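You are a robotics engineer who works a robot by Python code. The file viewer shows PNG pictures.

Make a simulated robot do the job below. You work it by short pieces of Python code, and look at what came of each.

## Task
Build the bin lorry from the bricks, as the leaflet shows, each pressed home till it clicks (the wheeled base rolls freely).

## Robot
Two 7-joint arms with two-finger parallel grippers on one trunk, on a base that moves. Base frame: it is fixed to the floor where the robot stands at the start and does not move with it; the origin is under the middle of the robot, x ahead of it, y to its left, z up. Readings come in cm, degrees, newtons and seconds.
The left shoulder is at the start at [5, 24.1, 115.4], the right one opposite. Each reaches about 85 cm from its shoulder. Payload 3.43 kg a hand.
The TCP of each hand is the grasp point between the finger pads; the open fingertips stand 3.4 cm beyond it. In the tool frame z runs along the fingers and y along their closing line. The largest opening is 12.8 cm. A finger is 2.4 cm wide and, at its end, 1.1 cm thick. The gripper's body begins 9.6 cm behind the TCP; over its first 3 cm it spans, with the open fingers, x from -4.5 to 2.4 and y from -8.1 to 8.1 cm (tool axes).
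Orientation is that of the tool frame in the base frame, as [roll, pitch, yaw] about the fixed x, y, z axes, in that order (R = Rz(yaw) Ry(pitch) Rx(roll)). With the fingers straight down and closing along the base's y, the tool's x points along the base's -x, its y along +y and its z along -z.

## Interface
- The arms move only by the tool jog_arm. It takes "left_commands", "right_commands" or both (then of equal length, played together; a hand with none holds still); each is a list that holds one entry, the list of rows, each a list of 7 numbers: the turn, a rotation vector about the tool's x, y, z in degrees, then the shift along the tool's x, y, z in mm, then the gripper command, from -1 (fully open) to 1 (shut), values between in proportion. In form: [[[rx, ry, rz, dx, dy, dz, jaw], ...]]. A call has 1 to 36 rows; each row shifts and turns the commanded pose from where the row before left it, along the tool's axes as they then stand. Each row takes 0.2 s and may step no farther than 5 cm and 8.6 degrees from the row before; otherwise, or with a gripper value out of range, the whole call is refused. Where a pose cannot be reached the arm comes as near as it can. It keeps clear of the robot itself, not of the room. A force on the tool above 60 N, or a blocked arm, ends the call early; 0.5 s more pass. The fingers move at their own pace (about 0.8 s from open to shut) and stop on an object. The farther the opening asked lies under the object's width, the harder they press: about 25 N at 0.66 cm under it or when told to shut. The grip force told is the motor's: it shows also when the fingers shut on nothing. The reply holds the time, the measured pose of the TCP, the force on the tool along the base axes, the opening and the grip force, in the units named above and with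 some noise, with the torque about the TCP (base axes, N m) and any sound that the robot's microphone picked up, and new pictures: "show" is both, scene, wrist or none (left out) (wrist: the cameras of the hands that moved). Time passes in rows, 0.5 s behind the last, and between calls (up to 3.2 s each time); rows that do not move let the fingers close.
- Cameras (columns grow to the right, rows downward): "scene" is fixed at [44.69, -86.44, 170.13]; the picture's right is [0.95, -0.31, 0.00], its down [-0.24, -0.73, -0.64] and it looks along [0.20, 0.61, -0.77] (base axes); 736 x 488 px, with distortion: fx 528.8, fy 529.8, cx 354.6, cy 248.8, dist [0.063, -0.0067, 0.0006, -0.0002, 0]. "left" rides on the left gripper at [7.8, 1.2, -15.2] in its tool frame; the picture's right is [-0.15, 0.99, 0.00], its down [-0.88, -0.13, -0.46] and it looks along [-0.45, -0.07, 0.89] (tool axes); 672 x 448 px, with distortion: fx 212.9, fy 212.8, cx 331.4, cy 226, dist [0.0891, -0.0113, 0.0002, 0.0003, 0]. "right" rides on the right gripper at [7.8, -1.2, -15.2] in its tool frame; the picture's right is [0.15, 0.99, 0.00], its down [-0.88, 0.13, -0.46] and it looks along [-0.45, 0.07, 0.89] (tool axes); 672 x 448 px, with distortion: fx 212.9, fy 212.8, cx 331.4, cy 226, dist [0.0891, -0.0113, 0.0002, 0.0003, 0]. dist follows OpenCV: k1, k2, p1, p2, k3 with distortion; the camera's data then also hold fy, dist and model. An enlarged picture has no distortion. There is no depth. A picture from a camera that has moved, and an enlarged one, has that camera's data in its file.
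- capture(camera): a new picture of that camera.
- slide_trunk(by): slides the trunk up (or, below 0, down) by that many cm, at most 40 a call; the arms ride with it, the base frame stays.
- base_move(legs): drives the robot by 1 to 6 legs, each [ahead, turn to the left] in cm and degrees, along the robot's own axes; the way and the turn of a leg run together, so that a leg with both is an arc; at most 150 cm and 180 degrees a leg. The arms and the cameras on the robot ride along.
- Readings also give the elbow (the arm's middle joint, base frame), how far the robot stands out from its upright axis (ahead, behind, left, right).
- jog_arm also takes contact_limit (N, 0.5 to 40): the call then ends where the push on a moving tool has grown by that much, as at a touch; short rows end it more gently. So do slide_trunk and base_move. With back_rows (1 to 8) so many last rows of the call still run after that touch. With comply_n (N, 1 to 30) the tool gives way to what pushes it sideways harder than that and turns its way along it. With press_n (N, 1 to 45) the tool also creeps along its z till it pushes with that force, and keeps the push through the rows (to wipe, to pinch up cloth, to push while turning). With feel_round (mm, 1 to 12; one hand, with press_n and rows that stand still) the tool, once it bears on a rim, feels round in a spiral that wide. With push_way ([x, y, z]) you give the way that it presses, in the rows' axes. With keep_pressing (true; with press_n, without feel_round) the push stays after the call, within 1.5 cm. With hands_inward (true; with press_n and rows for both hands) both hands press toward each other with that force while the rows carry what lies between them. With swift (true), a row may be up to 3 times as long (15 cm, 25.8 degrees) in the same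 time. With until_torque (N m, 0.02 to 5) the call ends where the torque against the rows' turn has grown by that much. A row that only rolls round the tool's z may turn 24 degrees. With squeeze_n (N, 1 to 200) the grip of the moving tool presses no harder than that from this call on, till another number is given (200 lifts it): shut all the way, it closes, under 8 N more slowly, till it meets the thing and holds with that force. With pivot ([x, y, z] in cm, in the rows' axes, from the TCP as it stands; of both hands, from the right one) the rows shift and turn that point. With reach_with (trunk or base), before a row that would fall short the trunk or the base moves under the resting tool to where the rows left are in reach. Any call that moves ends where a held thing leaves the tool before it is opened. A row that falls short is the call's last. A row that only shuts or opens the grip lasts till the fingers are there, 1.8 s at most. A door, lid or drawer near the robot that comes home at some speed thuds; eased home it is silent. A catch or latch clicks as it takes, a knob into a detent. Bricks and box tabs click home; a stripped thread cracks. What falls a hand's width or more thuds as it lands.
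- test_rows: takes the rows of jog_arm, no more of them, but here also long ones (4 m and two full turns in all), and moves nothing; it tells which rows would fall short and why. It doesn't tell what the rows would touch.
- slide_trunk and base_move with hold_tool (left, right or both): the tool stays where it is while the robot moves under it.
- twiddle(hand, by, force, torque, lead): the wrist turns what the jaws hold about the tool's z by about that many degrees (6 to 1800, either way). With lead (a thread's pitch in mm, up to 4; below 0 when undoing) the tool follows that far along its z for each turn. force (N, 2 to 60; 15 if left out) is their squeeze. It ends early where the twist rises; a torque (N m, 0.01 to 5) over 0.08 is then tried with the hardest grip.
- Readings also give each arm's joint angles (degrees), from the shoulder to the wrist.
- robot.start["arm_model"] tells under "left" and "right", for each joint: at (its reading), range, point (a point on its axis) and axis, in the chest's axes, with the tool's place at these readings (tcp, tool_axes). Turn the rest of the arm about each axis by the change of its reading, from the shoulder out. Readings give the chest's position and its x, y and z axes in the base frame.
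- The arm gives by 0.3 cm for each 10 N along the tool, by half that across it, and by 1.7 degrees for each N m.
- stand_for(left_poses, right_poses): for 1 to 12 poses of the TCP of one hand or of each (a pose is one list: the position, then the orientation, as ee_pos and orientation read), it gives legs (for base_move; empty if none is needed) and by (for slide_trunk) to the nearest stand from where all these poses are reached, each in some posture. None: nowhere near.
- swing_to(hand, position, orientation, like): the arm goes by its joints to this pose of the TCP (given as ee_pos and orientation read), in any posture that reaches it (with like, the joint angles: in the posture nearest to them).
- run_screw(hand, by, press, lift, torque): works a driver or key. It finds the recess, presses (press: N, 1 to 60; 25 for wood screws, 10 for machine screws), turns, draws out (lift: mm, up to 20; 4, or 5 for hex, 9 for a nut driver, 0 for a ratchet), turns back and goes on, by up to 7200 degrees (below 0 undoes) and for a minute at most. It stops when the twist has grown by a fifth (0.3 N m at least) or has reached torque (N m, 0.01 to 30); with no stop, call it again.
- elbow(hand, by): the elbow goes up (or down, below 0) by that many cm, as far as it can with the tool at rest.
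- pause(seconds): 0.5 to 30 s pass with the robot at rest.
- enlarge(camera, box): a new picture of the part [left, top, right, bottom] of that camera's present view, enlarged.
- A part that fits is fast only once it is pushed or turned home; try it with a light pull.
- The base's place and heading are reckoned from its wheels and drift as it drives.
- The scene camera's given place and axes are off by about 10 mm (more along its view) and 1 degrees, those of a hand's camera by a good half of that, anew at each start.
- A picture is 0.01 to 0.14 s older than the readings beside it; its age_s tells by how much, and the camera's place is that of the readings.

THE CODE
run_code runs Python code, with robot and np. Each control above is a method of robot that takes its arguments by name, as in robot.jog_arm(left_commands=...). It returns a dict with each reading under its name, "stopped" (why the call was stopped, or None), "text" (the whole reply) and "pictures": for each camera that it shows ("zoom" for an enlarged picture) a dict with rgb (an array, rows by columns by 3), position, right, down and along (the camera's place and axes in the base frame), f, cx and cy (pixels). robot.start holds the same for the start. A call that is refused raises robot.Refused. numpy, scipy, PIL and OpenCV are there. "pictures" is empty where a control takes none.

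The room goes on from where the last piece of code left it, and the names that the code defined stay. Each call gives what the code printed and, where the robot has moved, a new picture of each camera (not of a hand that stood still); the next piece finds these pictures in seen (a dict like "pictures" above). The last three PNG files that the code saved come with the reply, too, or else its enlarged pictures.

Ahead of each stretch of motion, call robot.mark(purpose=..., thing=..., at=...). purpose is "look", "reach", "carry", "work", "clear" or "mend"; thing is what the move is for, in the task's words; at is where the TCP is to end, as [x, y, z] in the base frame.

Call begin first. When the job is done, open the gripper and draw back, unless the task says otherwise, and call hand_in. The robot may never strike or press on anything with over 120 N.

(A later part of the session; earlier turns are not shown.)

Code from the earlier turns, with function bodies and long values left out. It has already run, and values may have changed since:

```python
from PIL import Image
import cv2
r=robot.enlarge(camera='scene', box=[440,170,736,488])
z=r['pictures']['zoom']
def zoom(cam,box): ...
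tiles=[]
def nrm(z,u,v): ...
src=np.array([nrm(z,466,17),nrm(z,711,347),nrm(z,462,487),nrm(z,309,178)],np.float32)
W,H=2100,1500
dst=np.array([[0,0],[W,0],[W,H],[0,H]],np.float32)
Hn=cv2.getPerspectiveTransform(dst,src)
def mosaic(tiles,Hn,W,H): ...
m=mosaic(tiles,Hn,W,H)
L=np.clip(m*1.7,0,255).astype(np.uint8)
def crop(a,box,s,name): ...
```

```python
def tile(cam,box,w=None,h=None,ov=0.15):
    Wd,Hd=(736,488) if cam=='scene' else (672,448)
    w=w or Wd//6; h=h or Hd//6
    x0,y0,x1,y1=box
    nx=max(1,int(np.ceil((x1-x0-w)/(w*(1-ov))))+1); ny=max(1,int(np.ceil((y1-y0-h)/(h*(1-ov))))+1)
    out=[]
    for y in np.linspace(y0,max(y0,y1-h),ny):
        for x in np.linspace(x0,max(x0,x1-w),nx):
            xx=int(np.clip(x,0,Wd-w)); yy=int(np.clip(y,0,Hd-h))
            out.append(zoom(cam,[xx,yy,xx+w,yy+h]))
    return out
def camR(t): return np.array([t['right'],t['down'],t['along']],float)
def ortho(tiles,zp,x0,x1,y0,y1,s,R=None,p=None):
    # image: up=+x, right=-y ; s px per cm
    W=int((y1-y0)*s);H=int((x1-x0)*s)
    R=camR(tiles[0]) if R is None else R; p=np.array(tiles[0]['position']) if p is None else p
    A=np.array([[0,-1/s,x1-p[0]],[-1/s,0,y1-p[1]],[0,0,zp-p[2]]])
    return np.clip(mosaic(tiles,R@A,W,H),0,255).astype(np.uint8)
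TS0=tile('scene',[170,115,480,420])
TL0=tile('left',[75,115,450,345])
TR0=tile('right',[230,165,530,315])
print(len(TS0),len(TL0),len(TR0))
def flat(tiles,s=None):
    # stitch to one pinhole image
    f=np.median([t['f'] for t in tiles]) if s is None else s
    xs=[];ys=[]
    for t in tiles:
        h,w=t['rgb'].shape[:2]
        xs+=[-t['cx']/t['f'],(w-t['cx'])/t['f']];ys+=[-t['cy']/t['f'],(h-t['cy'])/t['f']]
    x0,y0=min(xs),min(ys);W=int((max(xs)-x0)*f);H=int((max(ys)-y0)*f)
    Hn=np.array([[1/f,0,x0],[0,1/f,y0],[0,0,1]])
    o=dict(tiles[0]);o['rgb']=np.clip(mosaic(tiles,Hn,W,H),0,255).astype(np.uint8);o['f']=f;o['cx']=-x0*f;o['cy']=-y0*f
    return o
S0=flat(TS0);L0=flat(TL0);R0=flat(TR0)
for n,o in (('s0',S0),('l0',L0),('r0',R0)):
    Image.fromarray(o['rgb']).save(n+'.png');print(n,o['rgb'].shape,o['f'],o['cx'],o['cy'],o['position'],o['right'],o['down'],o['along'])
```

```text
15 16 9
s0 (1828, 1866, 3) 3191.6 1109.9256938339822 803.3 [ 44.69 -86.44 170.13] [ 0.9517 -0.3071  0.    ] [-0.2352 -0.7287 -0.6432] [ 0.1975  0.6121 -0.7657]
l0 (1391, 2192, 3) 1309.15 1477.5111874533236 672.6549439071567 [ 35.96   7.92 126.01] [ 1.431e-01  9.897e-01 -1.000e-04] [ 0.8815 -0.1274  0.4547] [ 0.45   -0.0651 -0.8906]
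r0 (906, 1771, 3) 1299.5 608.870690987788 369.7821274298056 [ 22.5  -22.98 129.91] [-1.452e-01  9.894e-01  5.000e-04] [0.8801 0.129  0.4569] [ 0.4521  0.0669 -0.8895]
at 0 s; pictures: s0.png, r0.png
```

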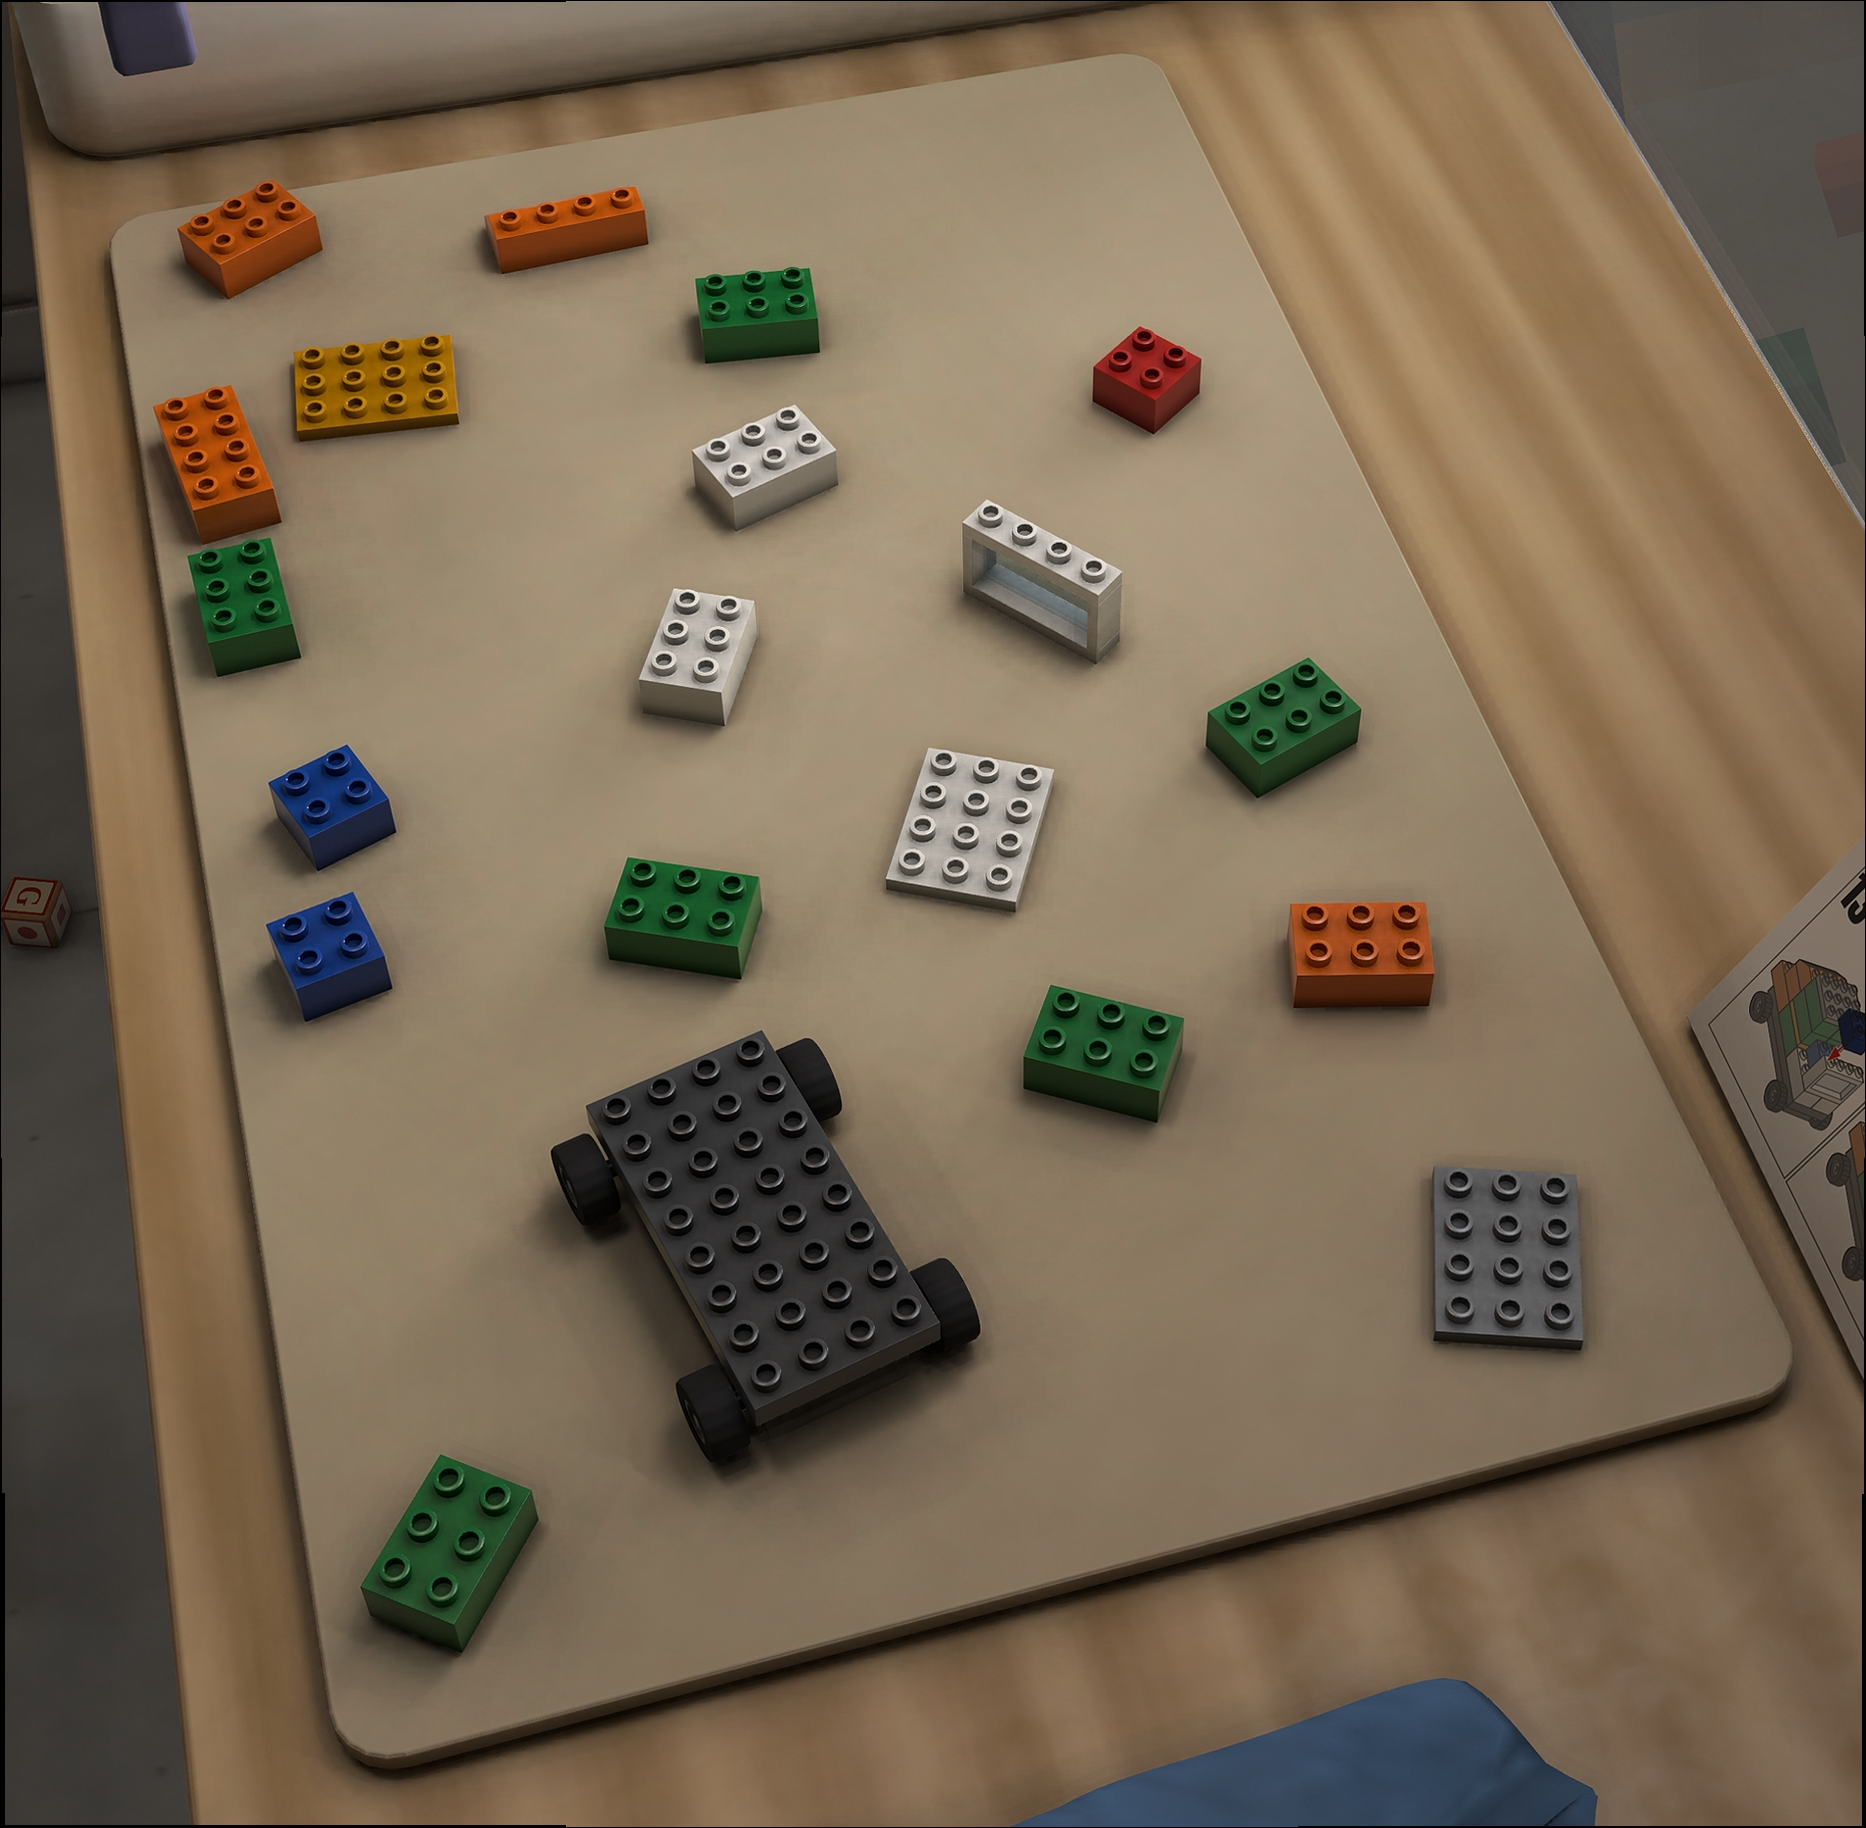

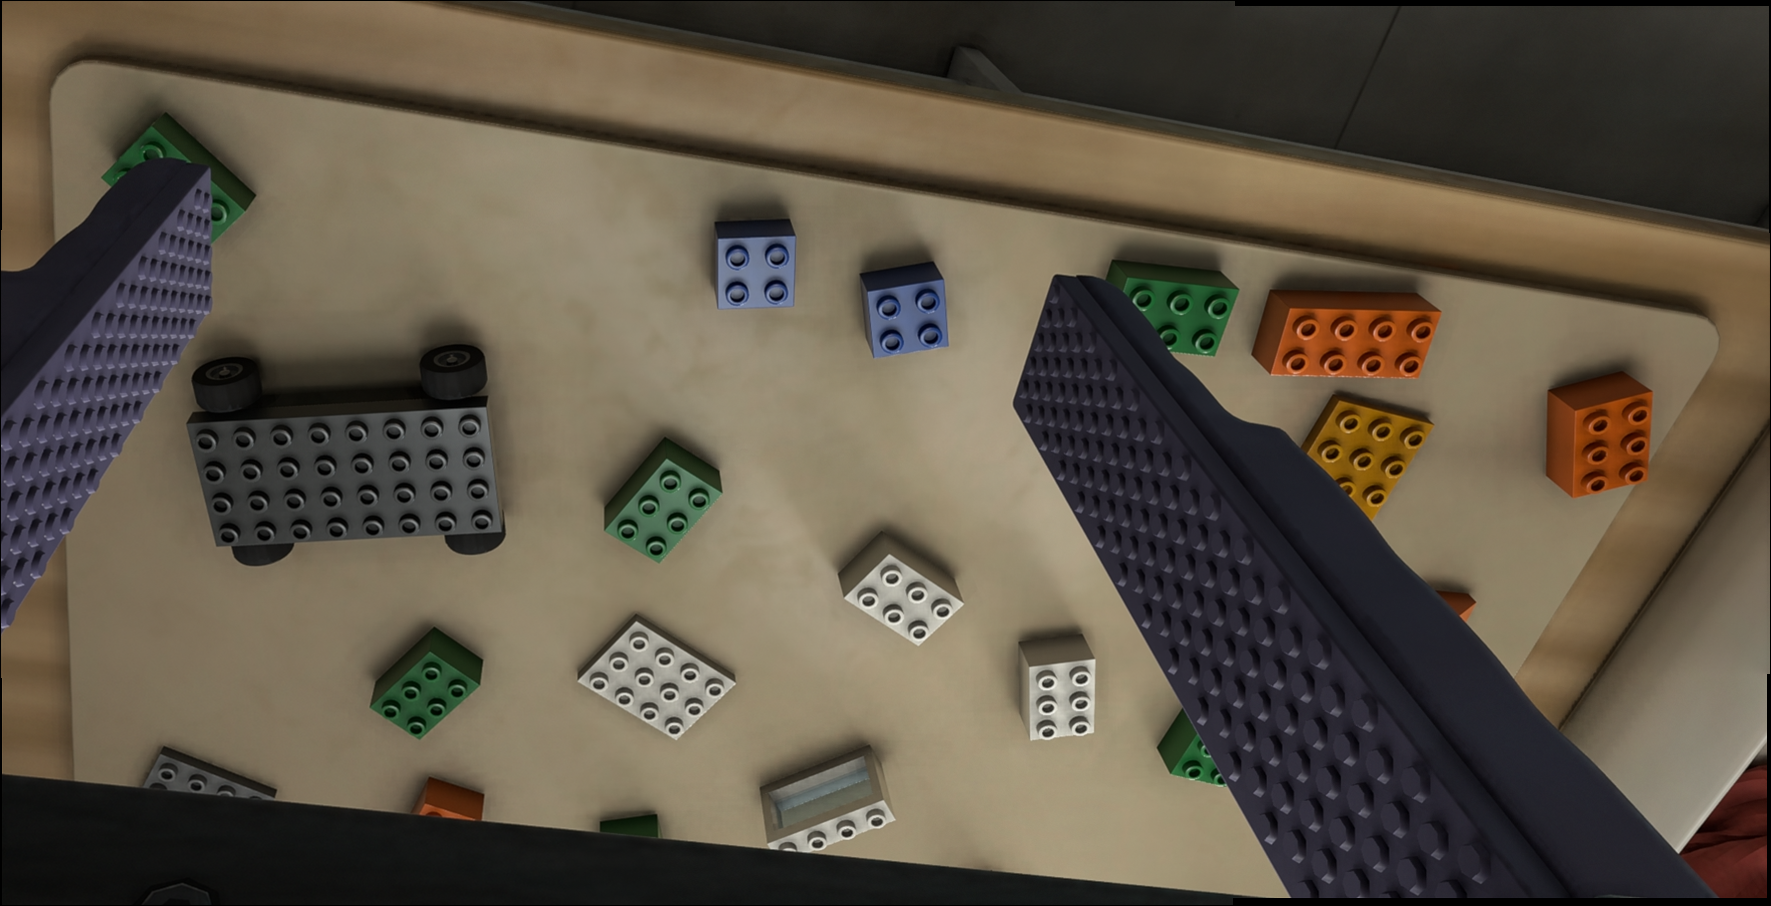

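View /workdir/runs/start0/l0.png

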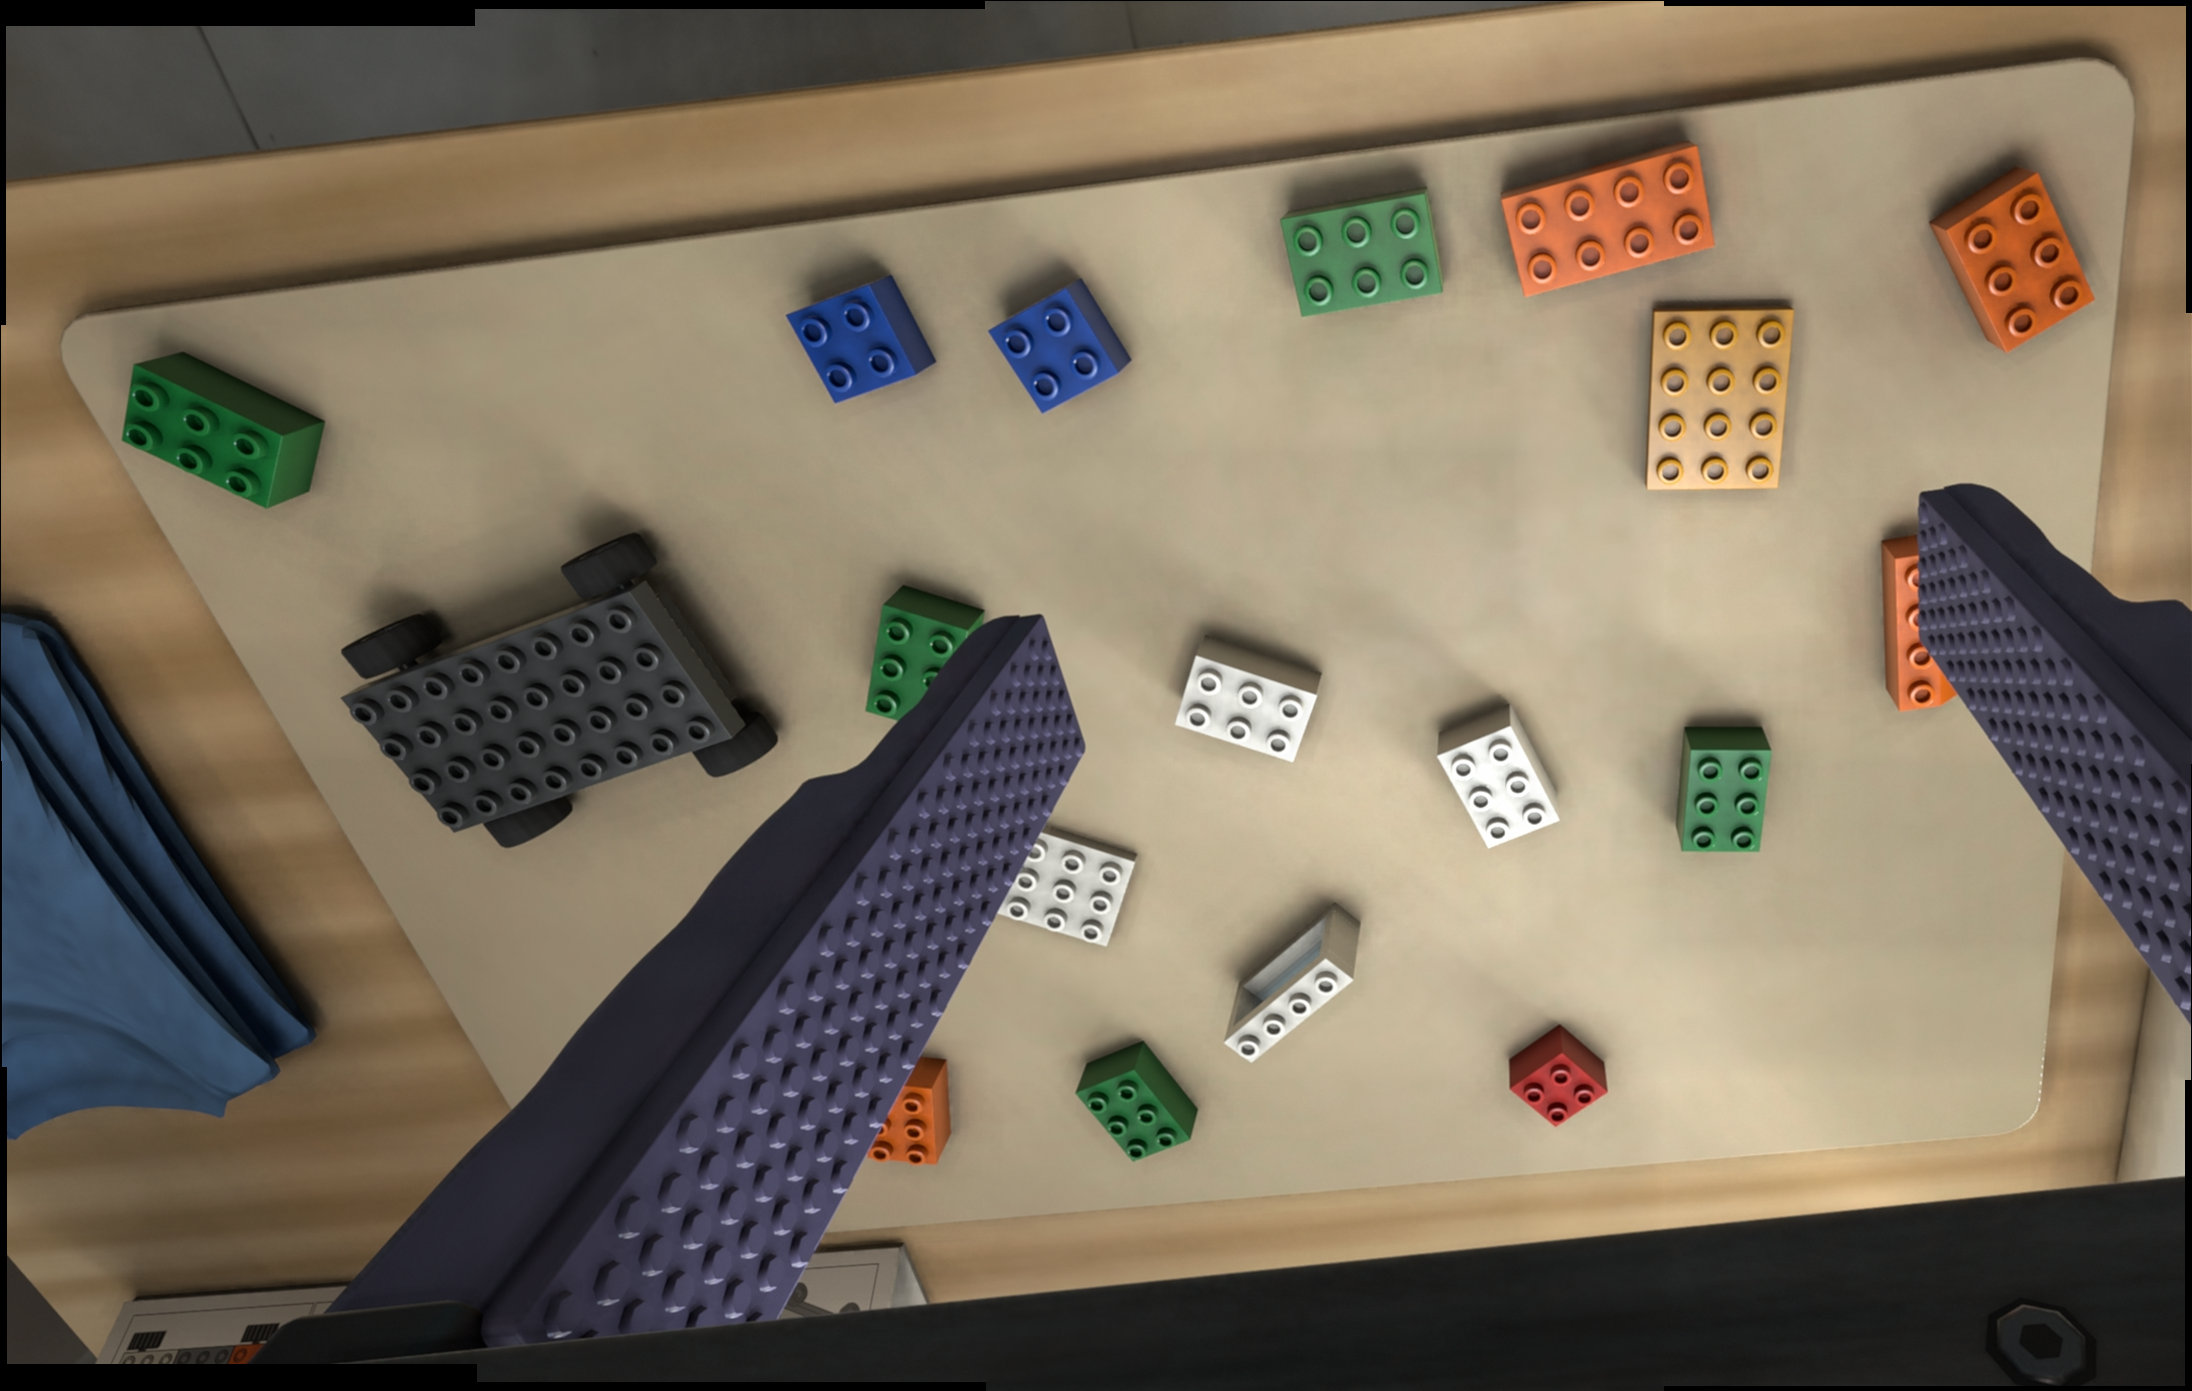

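```python
from scipy.optimize import least_squares
from scipy.spatial.transform import Rotation as Rot
PS={
'O1':[(266,188),(234,206),(201,222),(288,207),(256,224),(223,241)],
'SL':[(509,218),(546,210),(584,203),(621,195)],
'G1':[(714,282),(754,278),(792,274),(718,308),(757,304),(796,300)],
'RD':[(1143,337),(1176,354),(1120,358),(1151,375)],
'YP':[(312,355),(352,351),(392,347),(431,343),(313,381),(353,377),(393,373),(433,369),(314,408),(354,404),(395,400),(435,396)],
'O4':[(175,406),(215,395),(185,432),(225,421),(195,458),(236,447),(206,485),(246,474)],
'G2':[(208,559),(251,549),(216,587),(259,577),(224,617),(267,607)],
'W1':[(717,446),(753,431),(787,415),(738,471),(774,455),(808,439)],
'WN':[(990,512),(1024,530),(1058,549),(1093,567)],
'W2':[(687,598),(728,605),(675,629),(717,636),(663,660),(705,667)],
'G3':[(1237,709),(1271,690),(1305,671),(1264,736),(1298,717),(1332,698)],
'WP':[(943,761),(986,768),(1029,775),(933,792),(976,800),(1019,807),(922,826),(965,834),(1009,841),(911,860),(955,867),(999,875)],
'B1':[(296,779),(336,760),(317,808),(358,789)],
'B2':[(292,926),(338,908),(309,959),(354,941)],
'G4':[(643,871),(687,877),(732,884),(630,907),(675,913),(720,920)],
'O2':[(1314,915),(1360,914),(1406,913),(1318,950),(1364,950),(1410,949)],
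'G5':[(1065,1001),(1110,1013),(1156,1024),(1052,1038),(1097,1050),(1143,1061)],
'GP':[(1458,1181),(1506,1184),(1555,1186),(1458,1222),(1507,1225),(1556,1228),(1459,1264),(1508,1267),(1558,1270),(1460,1307),(1510,1310),(1559,1313)],
'G6':[(449,1479),(495,1497),(422,1523),(469,1542),(395,1569),(441,1588)],
'BASE':[(616,1108),(750,1048),(765,1374),(905,1308)]}
PL={'G6':[(145,397),(198,419),(248,443),(139,436),(190,460),(239,483)],
'B2':[(814,331),(856,315),(839,377),(881,361)],'B1':[(1017,342),(1057,320),(1045,385),(1085,363)],
'G2':[(1308,240),(1356,231),(1405,222),(1318,291),(1366,282),(1414,273)],
'O4':[(1530,218),(1579,204),(1628,191),(1679,177),(1542,268),(1590,255),(1638,242),(1688,229)],
'O1':[(2028,208),(2047,251),(2067,294),(1981,238),(2001,280),(2021,322)],
'YP':[(1676,335),(1771,333),(1670,470),(1759,469)],
'BASE':[(363,712),(619,619),(449,816),(699,730)],
'W2':[(1208,682),(1249,695),(1290,708),(1197,717),(1237,730),(1277,742)],
'W1':[(1463,767),(1500,752),(1481,799),(1517,785),(1497,830),(1534,816)],
'G1':[(1709,769),(1751,769),(1706,805),(1747,804),(1703,839),(1744,839)],
'WN':[(1248,1047),(1273,1026),(1299,1005),(1326,984)],
'G3':[(1097,1103),(1127,1091),(1117,1128),(1146,1116),(1136,1151),(1165,1139)],
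'RD':[(1560,1076),(1534,1095),(1584,1095),(1557,1114)]}
PR={'BASE':[(205,440),(469,426),(228,535),(483,520)],'B2':[(737,257),(777,256),(736,293),(775,292)],'B1':[(887,306),(927,300),(891,342),(930,336)],
'O4':[(1306,328),(1345,328),(1383,329),(1421,330),(1295,363),(1333,363),(1370,364),(1408,365)],
'O1':[(1597,424),(1639,414),(1597,454),(1636,444),(1595,484),(1634,474)],
'G4':[(670,481),(698,499),(649,506),(677,523),(628,530),(656,547)],
'G5':[(431,673),(457,690),(411,692),(437,709),(390,711),(416,728)],
'WP':[(639,642),(715,689),(599,682),(674,728)],
'W2':[(891,577),(917,593),(942,609),(868,599),(893,616),(918,631)],
'W1':[(1047,681),(1081,677),(1047,706),(1080,702),(1047,731),(1080,727)]}
def ray(o,uv):
    d=camR(o).T@np.array([(uv[0]-o['cx'])/o['f'],(uv[1]-o['cy'])/o['f'],1]);return d/np.linalg.norm(d)
def tri(obs):
    A=np.zeros((3,3));b=np.zeros(3)
    for o,uv in obs:
        d=ray(o,uv);M=np.eye(3)-np.outer(d,d);A+=M;b+=M@np.array(o['position'])
    return np.linalg.solve(A,b)
for k in PS:
    ob=[(o,np.mean(P[k],0)) for o,P in ((S0,PS),(L0,PL),(R0,PR)) if k in P]
    if len(ob)>1: print(k,tri(ob).round(2), tri(ob[1:]).round(2) if len(ob)==3 else '')
def bp(o,uv,z):
    d=ray(o,uv);p=np.array(o['position']);return p+d*(z-p[2])/d[2]
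```

```text
O1 [43.74 22.7  84.67] [45.76 25.29 80.34]
G1 [62.28 12.84 84.88] 
RD [76.36  5.04 84.21] 
YP [47.16 13.66 83.76] 
O4 [40.79 10.47 84.01] [42.34 11.5  80.92]
G2 [40.72  3.09 84.11] 
W1 [60.67  4.43 83.86] [62.79  4.98 81.66]
WN [69.03 -4.98 85.69] 
W2 [56.11 -4.35 83.6 ] [57.88 -4.2  81.78]
G3 [ 75.71 -13.61  83.49] 
WP [ 62.62 -14.94  82.23] 
B1 [42.33 -7.65 83.45] [43.7  -7.63 81.56]
B2 [ 41.21 -14.14  83.3 ] [ 42.5  -14.28  81.72]
G4 [ 51.89 -16.54  83.95] 
G5 [ 64.27 -25.75  82.95] 
G6 [ 41.12 -37.42  82.73] 
BASE [ 52.52 -29.66  84.04] [ 53.73 -29.87  83.32]
at 0 s; pictures: none, as the robot has not moved
```

```python
DIM={'O1':(3,2),'O2':(3,2),'SL':(4,1),'RD':(2,2),'B1':(2,2),'B2':(2,2),'YP':(4,3),'WP':(4,3),'GP':(4,3),'O4':(4,2),'WN':(4,1),'W1':(3,2),'W2':(3,2),'BASE':(8,4)}
for i in range(1,7): DIM['G%d'%i]=(3,2)
def grid(k,p=1.6):
    a,b=DIM[k]; return np.array([[(i-(a-1)/2)*p,(j-(b-1)/2)*p] for i in range(a) for j in range(b)])
def rz2(t): c,s=np.cos(t),np.sin(t);return np.array([[c,-s],[s,c]])
names=list(PS)
def kind(k): return {'YP':1,'WP':1,'GP':1,'WN':2,'BASE':3}.get(k,0)
z_init=[83,81.8,85,84]
init={};assoc=[]
for k in names:
    pts=np.array([bp(S0,uv,z_init[kind(k)])[:2] for uv in PS[k]]);c=pts.mean(0)
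    best=min(np.radians(np.arange(0,180,1.)),key=lambda t:np.sum(np.min(np.linalg.norm((pts-c)[:,None]-(grid(k)@rz2(t).T)[None],axis=2),axis=1)**2))
    init[k]=[c[0],c[1],best]
    for ci,(o,P) in enumerate(((S0,PS),(L0,PL),(R0,PR))):
        if k not in P: continue
        q=np.array([bp(o,uv,z_init[kind(k)])[:2] for uv in P[k]]);q-=q.mean(0)
        idx=np.argmin(np.linalg.norm(q[:,None]-(grid(k)@rz2(best).T)[None],axis=2),axis=1)
        assoc.append((k,ci,idx,np.array(P[k],float)))
cams=[S0,L0,R0]
def projc(o,X,d=None):
    R=camR(o);p=np.array(o['position'],float)
    Y=(X-p)@R.T
    if d is not None: Y=(Y-d[3:])@Rot.from_rotvec(np.radians(d[:3])).as_matrix()
    return Y[...,:2]/Y[...,2:]*o['f']+[o['cx'],o['cy']]
def res(x):
    p=x[0];zs=x[1:5];D=x[5:23].reshape(3,6);Q=x[23:].reshape(-1,3)
    r=[]
    for k,ci,idx,uv in assoc:
        q=Q[names.index(k)];g=grid(k,p)[idx]@rz2(q[2]).T+q[:2]
        X=np.c_[g,np.full(len(g),zs[kind(k)])]
        r.append((projc(cams[ci],X,D[ci])-uv).ravel()/0.8)
    r.append(D[0]/[.7,.7,.7,.7,.7,1.2]);r.append(D[1]/[.4,.4,.4,.4,.4,.6]);r.append(D[2]/[.4,.4,.4,.4,.4,.6])
    return np.concatenate(r)
x0=np.r_[1.6,z_init,np.zeros(18),np.array([init[k] for k in names]).ravel()]
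s=least_squares(res,x0);x=s.x
cov=np.linalg.inv(s.jac.T@s.jac);sd=np.sqrt(np.diag(cov))
print('rms',np.sqrt(np.mean(s.fun**2)),'p',x[0],sd[0],'z',x[1:5],sd[1:5]);print(x[5:23].reshape(3,6).round(2))
for k,q in zip(names,x[23:].reshape(-1,3)): print(k,q[:2].round(2),round(np.degrees(q[2]),1))
print(sd[23:26])
```

```text
rms 0.5682929358910285 p 1.6102170922671808 0.015320496212778575 z [81.58393168 80.28594239 83.51304997 82.88371341] [0.56437634 0.57423593 0.55088121 0.55511438]
[[-0.18  1.13 -0.73  0.53 -0.22  1.13]
 [ 0.57 -0.09 -0.08  0.1  -0.35  0.2 ]
 [-0.26 -0.2   0.35 -0.21  0.15 -0.56]]
O1 [45.35 24.54] 25.6
SL [58.28 21.24] 1.5
G1 [64.64 13.76] 172.1
RD [78.92  5.4 ] 125.1
YP [48.85 14.63] 172.5
O4 [42.1 11.3] 96.4
G2 [41.99  3.23] 91.9
W1 [62.77  4.91] 16.8
WN [71.11 -5.13] 126.1
W2 [57.89 -4.27] 61.2
G3 [ 77.78 -13.98] 18.3
WP [ 65.47 -14.78] 60.1
B1 [43.58 -7.65] 18.4
B2 [ 42.4  -14.33] 100.4
G4 [ 54.51 -16.28] 152.3
O2 [ 76.71 -24.75] 164.1
G5 [ 66.83 -26.15] 145.8
GP [ 77.11 -37.38] 68.7
G6 [ 42.26 -37.92] 50.2
BASE [ 53.84 -30.28] 101.5
[0.36400075 0.4575764  0.0062627 ]
at 0 s; pictures: none, as the robot has not moved
```

```python
import pprint
pprint.pprint(robot.start['arm_model'],width=160)
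zz=[zoom('scene',[60,150,183,250]),zoom('scene',[150,40,273,140])]
Image.fromarray(np.hstack([q['rgb'] for q in zz])).save('a.png')
print([m for m in dir(robot) if not m.startswith('_')])
```

```text
{'left': {'at': [113.15, 21.54, -85.96, 89.0, -68.25, 102.38, -109.27],
          'axis': [[0.0, -1.0, 0.0],
                   [-0.3932, 0.0, 0.9195],
                   [-0.8553, -0.3671, -0.3657],
                   [0.416, -0.0656, -0.907],
                   [-0.3238, 0.9213, -0.2151],
                   [0.9434, 0.3316, 0.0002],
                   [-0.0005, 0.0006, 1.0]],
          'point': [[5.0, 17.68, 0.0],
                    [5.0, 24.12, 0.0],
                    [12.95, 27.53, 3.4],
                    [32.13, 33.64, 11.76],
                    [36.94, 25.56, 14.54],
                    [43.55, 6.77, 18.93],
                    [43.55, 6.76, 13.43]],
          'range': [[-66.0, 170.0], [-23.0, 147.0], [-147.0, 147.0], [2.0, 144.0], [-164.0, 164.0], [-115.0, 115.0], [-172.0, 172.0]],
          'slides': [False, False, False, False, False, False, False],
          'tcp': [43.56, 6.75, -4.67],
          'tool_axes': [[-1.0, -0.0018, -0.0005], [-0.0018, 1.0, -0.0006], [0.0005, -0.0006, -1.0]]},
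 'right': {'at': [-8.65, 137.17, 42.53, 119.62, -36.74, 86.52, -129.77],
           'axis': [[0.0, -1.0, 0.0],
                    [-0.9886, 0.0, 0.1505],
                    [0.1104, -0.6798, 0.7251],
                    [-0.5929, 0.5405, 0.597],
                    [0.6389, 0.7669, -0.0598],
                    [-0.7683, 0.6401, -0.0002],
                    [0.0007, 0.0006, -1.0]],
           'point': [[5.0, -17.67, 0.0],
                     [5.0, -24.11, 0.0],
                     [6.03, -30.44, 6.74],
                     [10.02, -44.2, 23.16],
                     [17.13, -37.53, 24.19],
                     [30.16, -21.88, 22.97],
                     [30.17, -21.88, 17.47]],
           'range': [[-66.0, 170.0], [-23.0, 147.0], [-147.0, 147.0], [2.0, 144.0], [-164.0, 164.0], [-115.0, 115.0], [-172.0, 172.0]],
           'slides': [False, False, False, False, False, False, False],
           'tcp': [30.18, -21.87, -0.63],
           'tool_axes': [[-1.0, 0.0005, -0.0007], [0.0005, 1.0, 0.0006], [0.0007, 0.0006, -1.0]]}}
['Refused', 'start']
at 0 s; pictures: a.png
```

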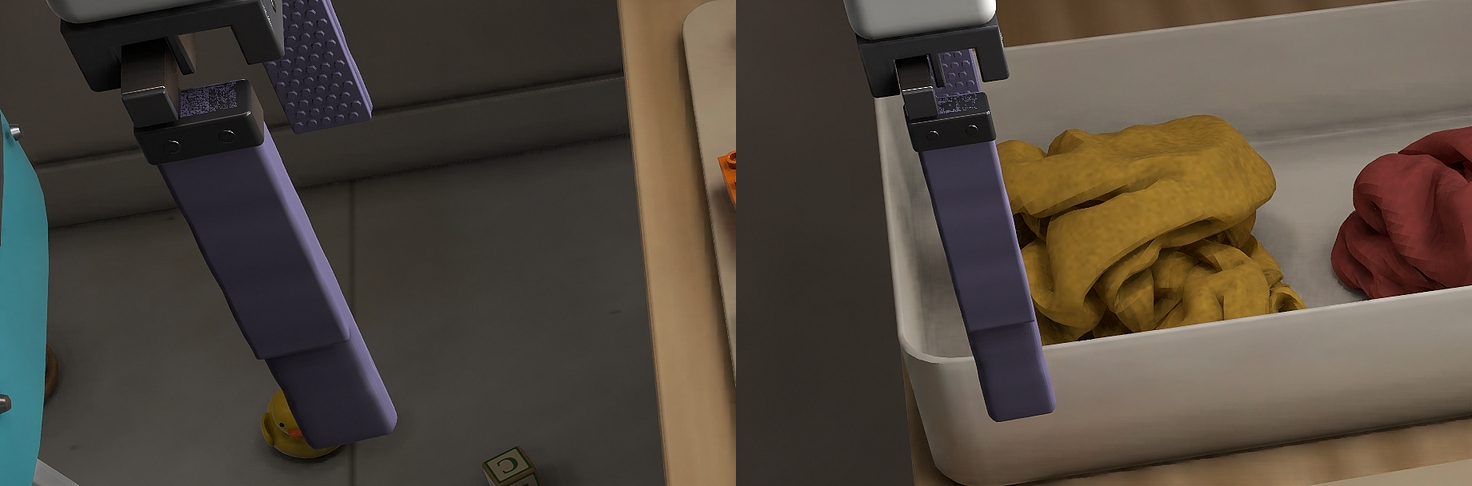

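```python
A=flat(tile('right',[200,0,560,215],w=224,h=149));B=flat(tile('left',[180,0,420,140],w=224,h=149));C=flat(tile('scene',[0,90,245,488],w=245,h=162))
for n,o in (('a',A),('b',B),('c',C)):
    Image.fromarray(np.clip(o['rgb']*1.5,0,255).astype(np.uint8)).save(n+'.png');print(o['rgb'].shape)
```

```text
(629, 1068, 3)
(448, 718, 3)
(1188, 738, 3)
at 0 s; pictures: a.png, b.png, c.png
```

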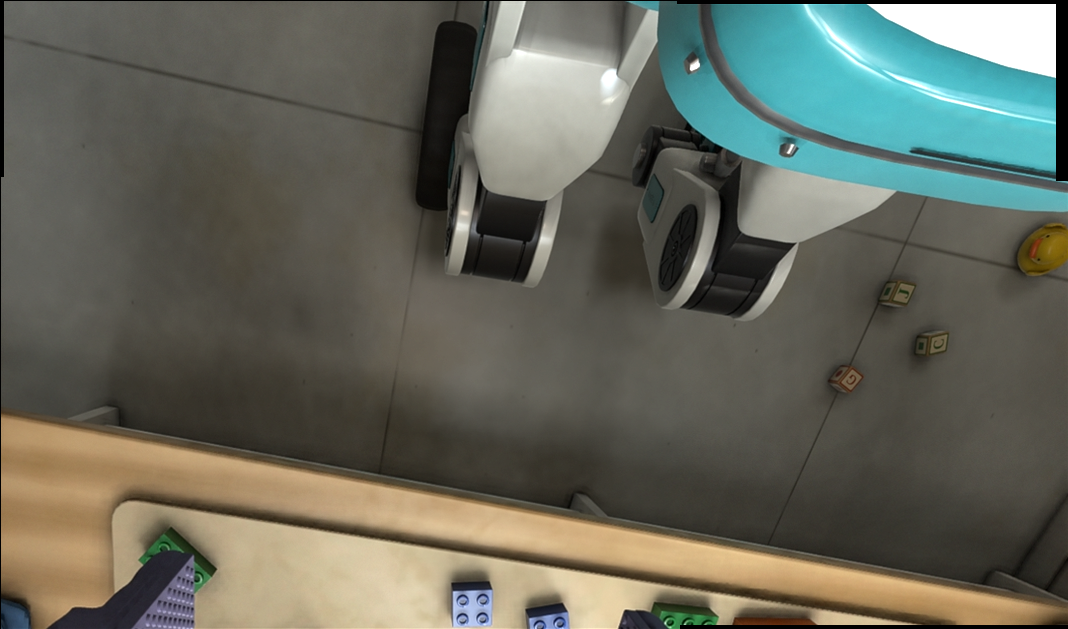

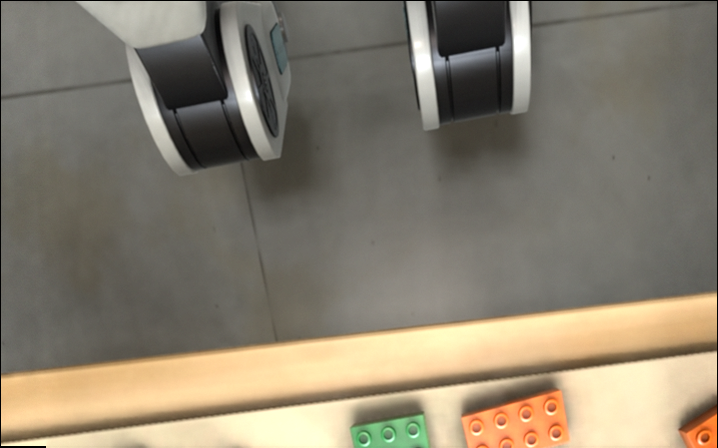

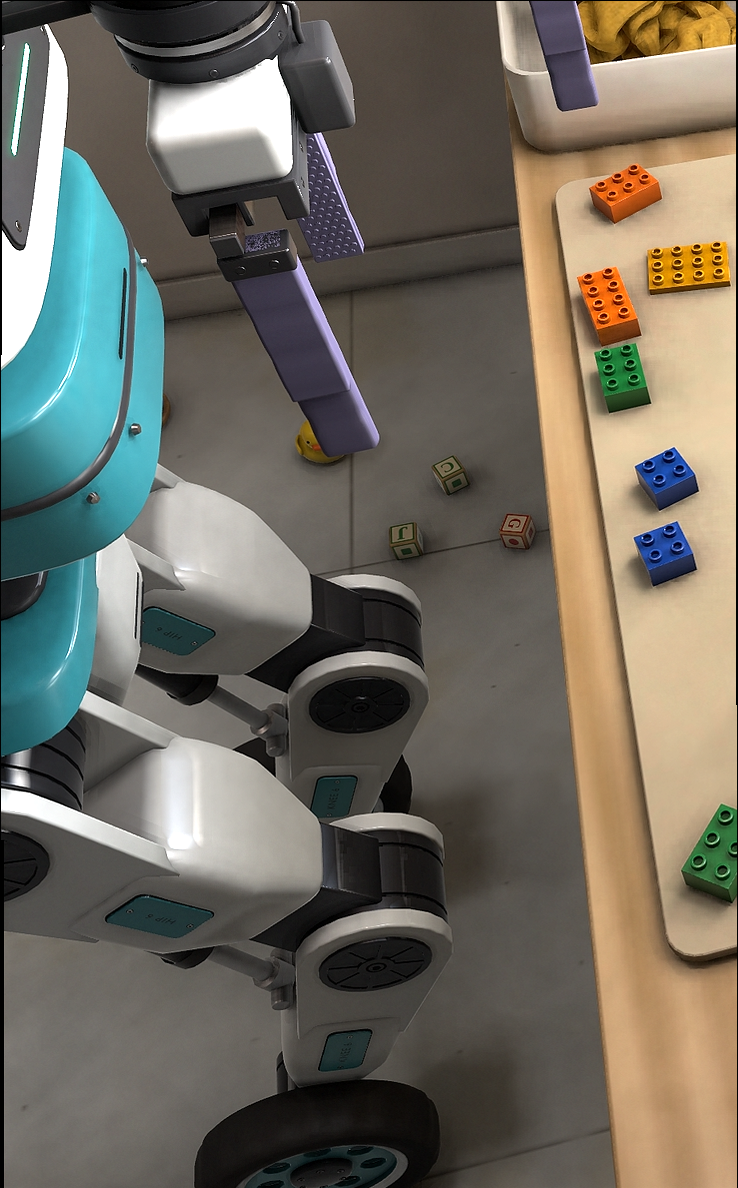

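```python
print('knee R',tri([(A,(530,287)),(B,(270,159))]),tri([(A,(452,275)),(B,(185,174))]))
print('knee L',tri([(A,(670,308)),(B,(432,129))]),tri([(A,(745,320)),(B,(520,113))]))
print('knee hub L',tri([(A,(679,248)),(C,(358,704))]))
for uv in [(110,408),(580,493),(995,572)]: print('foot',bp(A,uv,3).round(1))
for uv in [(10,415),(400,478),(1000,590)]: print('edge',bp(A,uv,78.8).round(1))
print('trunk bolt',tri([(A,(789,149)),(C,(136,429))]))
print('toy',bp(A,(846,380),2),bp(A,(897,293),2),bp(A,(932,344),2))
print('wheel front',bp(A,(432,210),10))
# leaflet corners from scene on table
print('leaflet foot',bp(z,(309,178),77.3+1.5),bp(z,(462,487),78.8))
def P(x,y,zz,yaw=180): return [x,y,zz,180,0,yaw]
for nm,kw in [('right all',dict(right_poses=[P(45,24.5,83),P(58,21,83),P(79,5.4,83),P(77,-37,83),P(42,-38,83),P(42,-14,83),P(54,-30,95)])),
 ('both',dict(left_poses=[P(45,24.5,83),P(58,21,83),P(79,5.4,83),P(54,-30,95)],right_poses=[P(77,-37,83),P(42,-38,83),P(42,-14,83),P(54,-30,95)])),
 ('right half',dict(right_poses=[P(77,-37,83),P(78,-14,83),P(42,-38,83),P(42,-14,83),P(54,-30,95)]))]:
    try: print(nm,robot.stand_for(**kw))
    except Exception as e: print(nm,e)
```

```text
knee R [17.80997897 -8.2523257  40.75276297] [ 17.85528046 -17.49198472  40.72502694]
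knee L [17.53607599  8.93500332 40.00665424] [17.54107202 18.08973474 40.38039712]
knee hub L [10.69342823  4.39223566 49.73656918]
foot [ 44.4 -72.    3. ]
foot [46.9 15.9  3. ]
foot [ 50.2 103.1   3. ]
edge [ 32.9 -49.9  78.8]
edge [ 33.2 -21.2  78.8]
edge [35.  29.1 78.8]
trunk bolt [13.75570549 -9.95483859 99.90500942]
toy [20.70059831 57.79575139  2.        ] [ 6.59612637 60.18834531  2.        ] [13.03455908 70.02308277  2.        ]
wheel front [  7.47217658 -19.79798251  10.        ]
leaflet foot [ 84.78801021 -29.43075006  78.8       ] [ 83.27166673 -71.36717786  78.8       ]
right all {'stopped': None, 'text': 'legs: [[0.0, -45.0], [10.61, 0.0], [0.0, 105.0]]\nby: -30.0', 'legs': [[0.0, -45.0], [10.61, 0.0], [0.0, 105.0]], 'by': -30.0, 'pictures': {}}
both {'stopped': None, 'text': 'legs: None\nby: None', 'legs': None, 'by': None, 'pictures': {}}
right half {'stopped': None, 'text': 'legs: [[0.0, -45.0], [10.61, 0.0], [0.0, 75.0]]\nby: 0.0', 'legs': [[0.0, -45.0], [10.61, 0.0], [0.0, 75.0]], 'by': 0.0, 'pictures': {}}
at 0 s; pictures: scene
```

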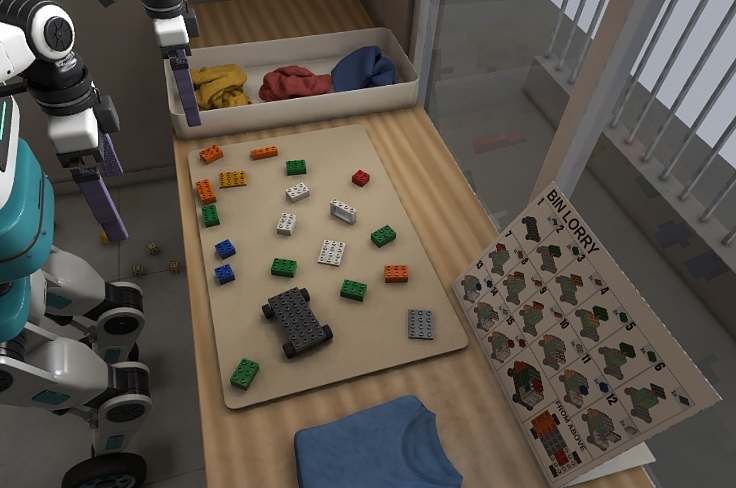

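```python
for i in range(3):
    r=robot.capture(camera='right');print(r.keys() if i==0 else '',r['text'],r['pictures']['right']['position'],r['pictures']['right']['along'])
print([tuple(t['position']) for t in TR0[:4]])
AM=robot.start['arm_model']
def fk(hand,q):
    m=AM[hand];R=np.eye(3);t=np.zeros(3);pts=[]
    for a,p,q0,qi in zip(m['axis'],m['point'],m['at'],q):
        a=np.array(a)/np.linalg.norm(a);p=np.array(p)
        pts.append(R@p+t)
        Ri=Rot.from_rotvec(a*np.radians(qi-q0)).as_matrix()
        t=R@(p-Ri@p)+t;R=R@Ri
    return R@np.array(m['tcp'])+t,R@np.array(m['tool_axes']).T,np.array(pts)
def Rdown(psi):
    # fingers down, tool x at heading psi (deg)
    return Rot.from_euler('xyz',[180,0,psi],degrees=True).as_matrix()
def ik(hand,p,R,q0,w=0.002):
    lo,hi=np.array(AM[hand]['range']).T
    def f(q):
        a,b,_=fk(hand,q);return np.r_[a-p,20*Rot.from_matrix(b@R.T).as_rotvec(),w*(q-q0)]
    s=least_squares(f,np.clip(q0,lo+.1,hi-.1),bounds=(lo,hi));return s.x,np.linalg.norm(s.fun[:6])
PARTS={k:np.array([q[0],q[1],np.degrees(q[2])]) for k,q in zip(names,x[23:].reshape(-1,3))}
def chest(X,Y,th,zc=115.36): return np.array([X,Y,zc]),Rot.from_euler('z',th,degrees=True).as_matrix()
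c,Rc=chest(14.5,1.0,8)
q0=np.array([40,45,-20,110,-30,90,-100.])
for psi in (101.5,191.5,281.5,11.5):
    q,e=ik('right',Rc.T@(np.array([53.8,-30.3,88])-c),Rc.T@Rdown(psi),np.array(AM['right']['at']))
    print(psi,q.round(0),round(e,3),(Rc@fk('right',q)[2][3]+c).round(0))
for k in names:
    p=np.r_[PARTS[k][:2],83.3];q,e=ik('right',Rc.T@(p-c),Rc.T@Rdown(180),np.array(AM['right']['at']))
    print(k,q.round(0),round(e,3))
```

```text
dict_keys(['stopped', 'text', 'taken', 'pictures']) taken [ 22.5  -22.98 129.91] [ 0.4521  0.0669 -0.8895]
 taken [ 22.5  -22.98 129.91] [ 0.4521  0.0669 -0.8895]
 taken [ 22.5  -22.98 129.91] [ 0.4521  0.0669 -0.8895]
[(np.float64(22.5), np.float64(-22.98), np.float64(129.91)), (np.float64(22.5), np.float64(-22.98), np.float64(129.91)), (np.float64(22.5), np.float64(-22.98), np.float64(129.91)), (np.float64(22.5), np.float64(-22.98), np.float64(129.91))]
101.5 [-29. 147.  -9. 124. -53.  30. -70.] 0.003 [ 39. -37. 137.]
191.5 [ -30.  114.   11.  124.  -83.   61. -143.] 0.001 [ 35. -49. 126.]
281.5 [ -28.  147.  -20.  136. -137.   10. -172.] 5.882 [ 39. -38. 137.]
11.5 [-29. 147.  -9. 124. -53.  30.  19.] 0.007 [ 39. -37. 137.]
O1 [-66. 147.  58. 130. -91.  29. -78.] 23.865
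SL [-66. 147.  55. 119. -86.  30. -91.] 21.703
G1 [ -66.  147.   52.  112.  -82.   34. -101.] 17.302
RD [ -66.  147.   47.   96.  -74.   34. -120.] 16.549
YP [-66. 147.  55. 128. -89.  35. -82.] 16.293
O4 [-66. 147.  55. 135. -93.  37. -74.] 14.357
G2 [-66. 147.  52. 137. -95.  43. -73.] 8.899
W1 [ -66.  147.   50.  111.  -81.   40. -103.] 10.917
WN [ -66.  147.   44.   97.  -72.   44. -121.] 7.458
W2 [ -66.  147.   47.  115.  -83.   48. -100.] 4.232
G3 [ -66.  147.   37.   84.  -62.   44. -139.] 6.451
WP [ -66.  147.   39.   97.  -70.   52. -124.] 0.551
B1 [-66. 147.  46. 138. -99.  52. -72.] 1.936
B2 [ -65.  139.   40.  144. -106.   56.  -73.] 0.003
G4 [ -56.  145.   28.  121.  -82.   43. -105.] 0.002
O2 [ -66.  147.   27.   74.  -50.   49. -156.] 2.619
G5 [ -60.  139.   26.   93.  -63.   50. -143.] 0.001
GP [ -66.  143.   17.   64.  -41.   50. -172.] 2.299
G6 [  -8.  128.  -42.  136.  -93.   30. -136.] 0.004
BASE [ -41.  116.   13.  122.  -88.   53. -128.] 0.001
at 0 s; pictures: none, as the robot has not moved
```

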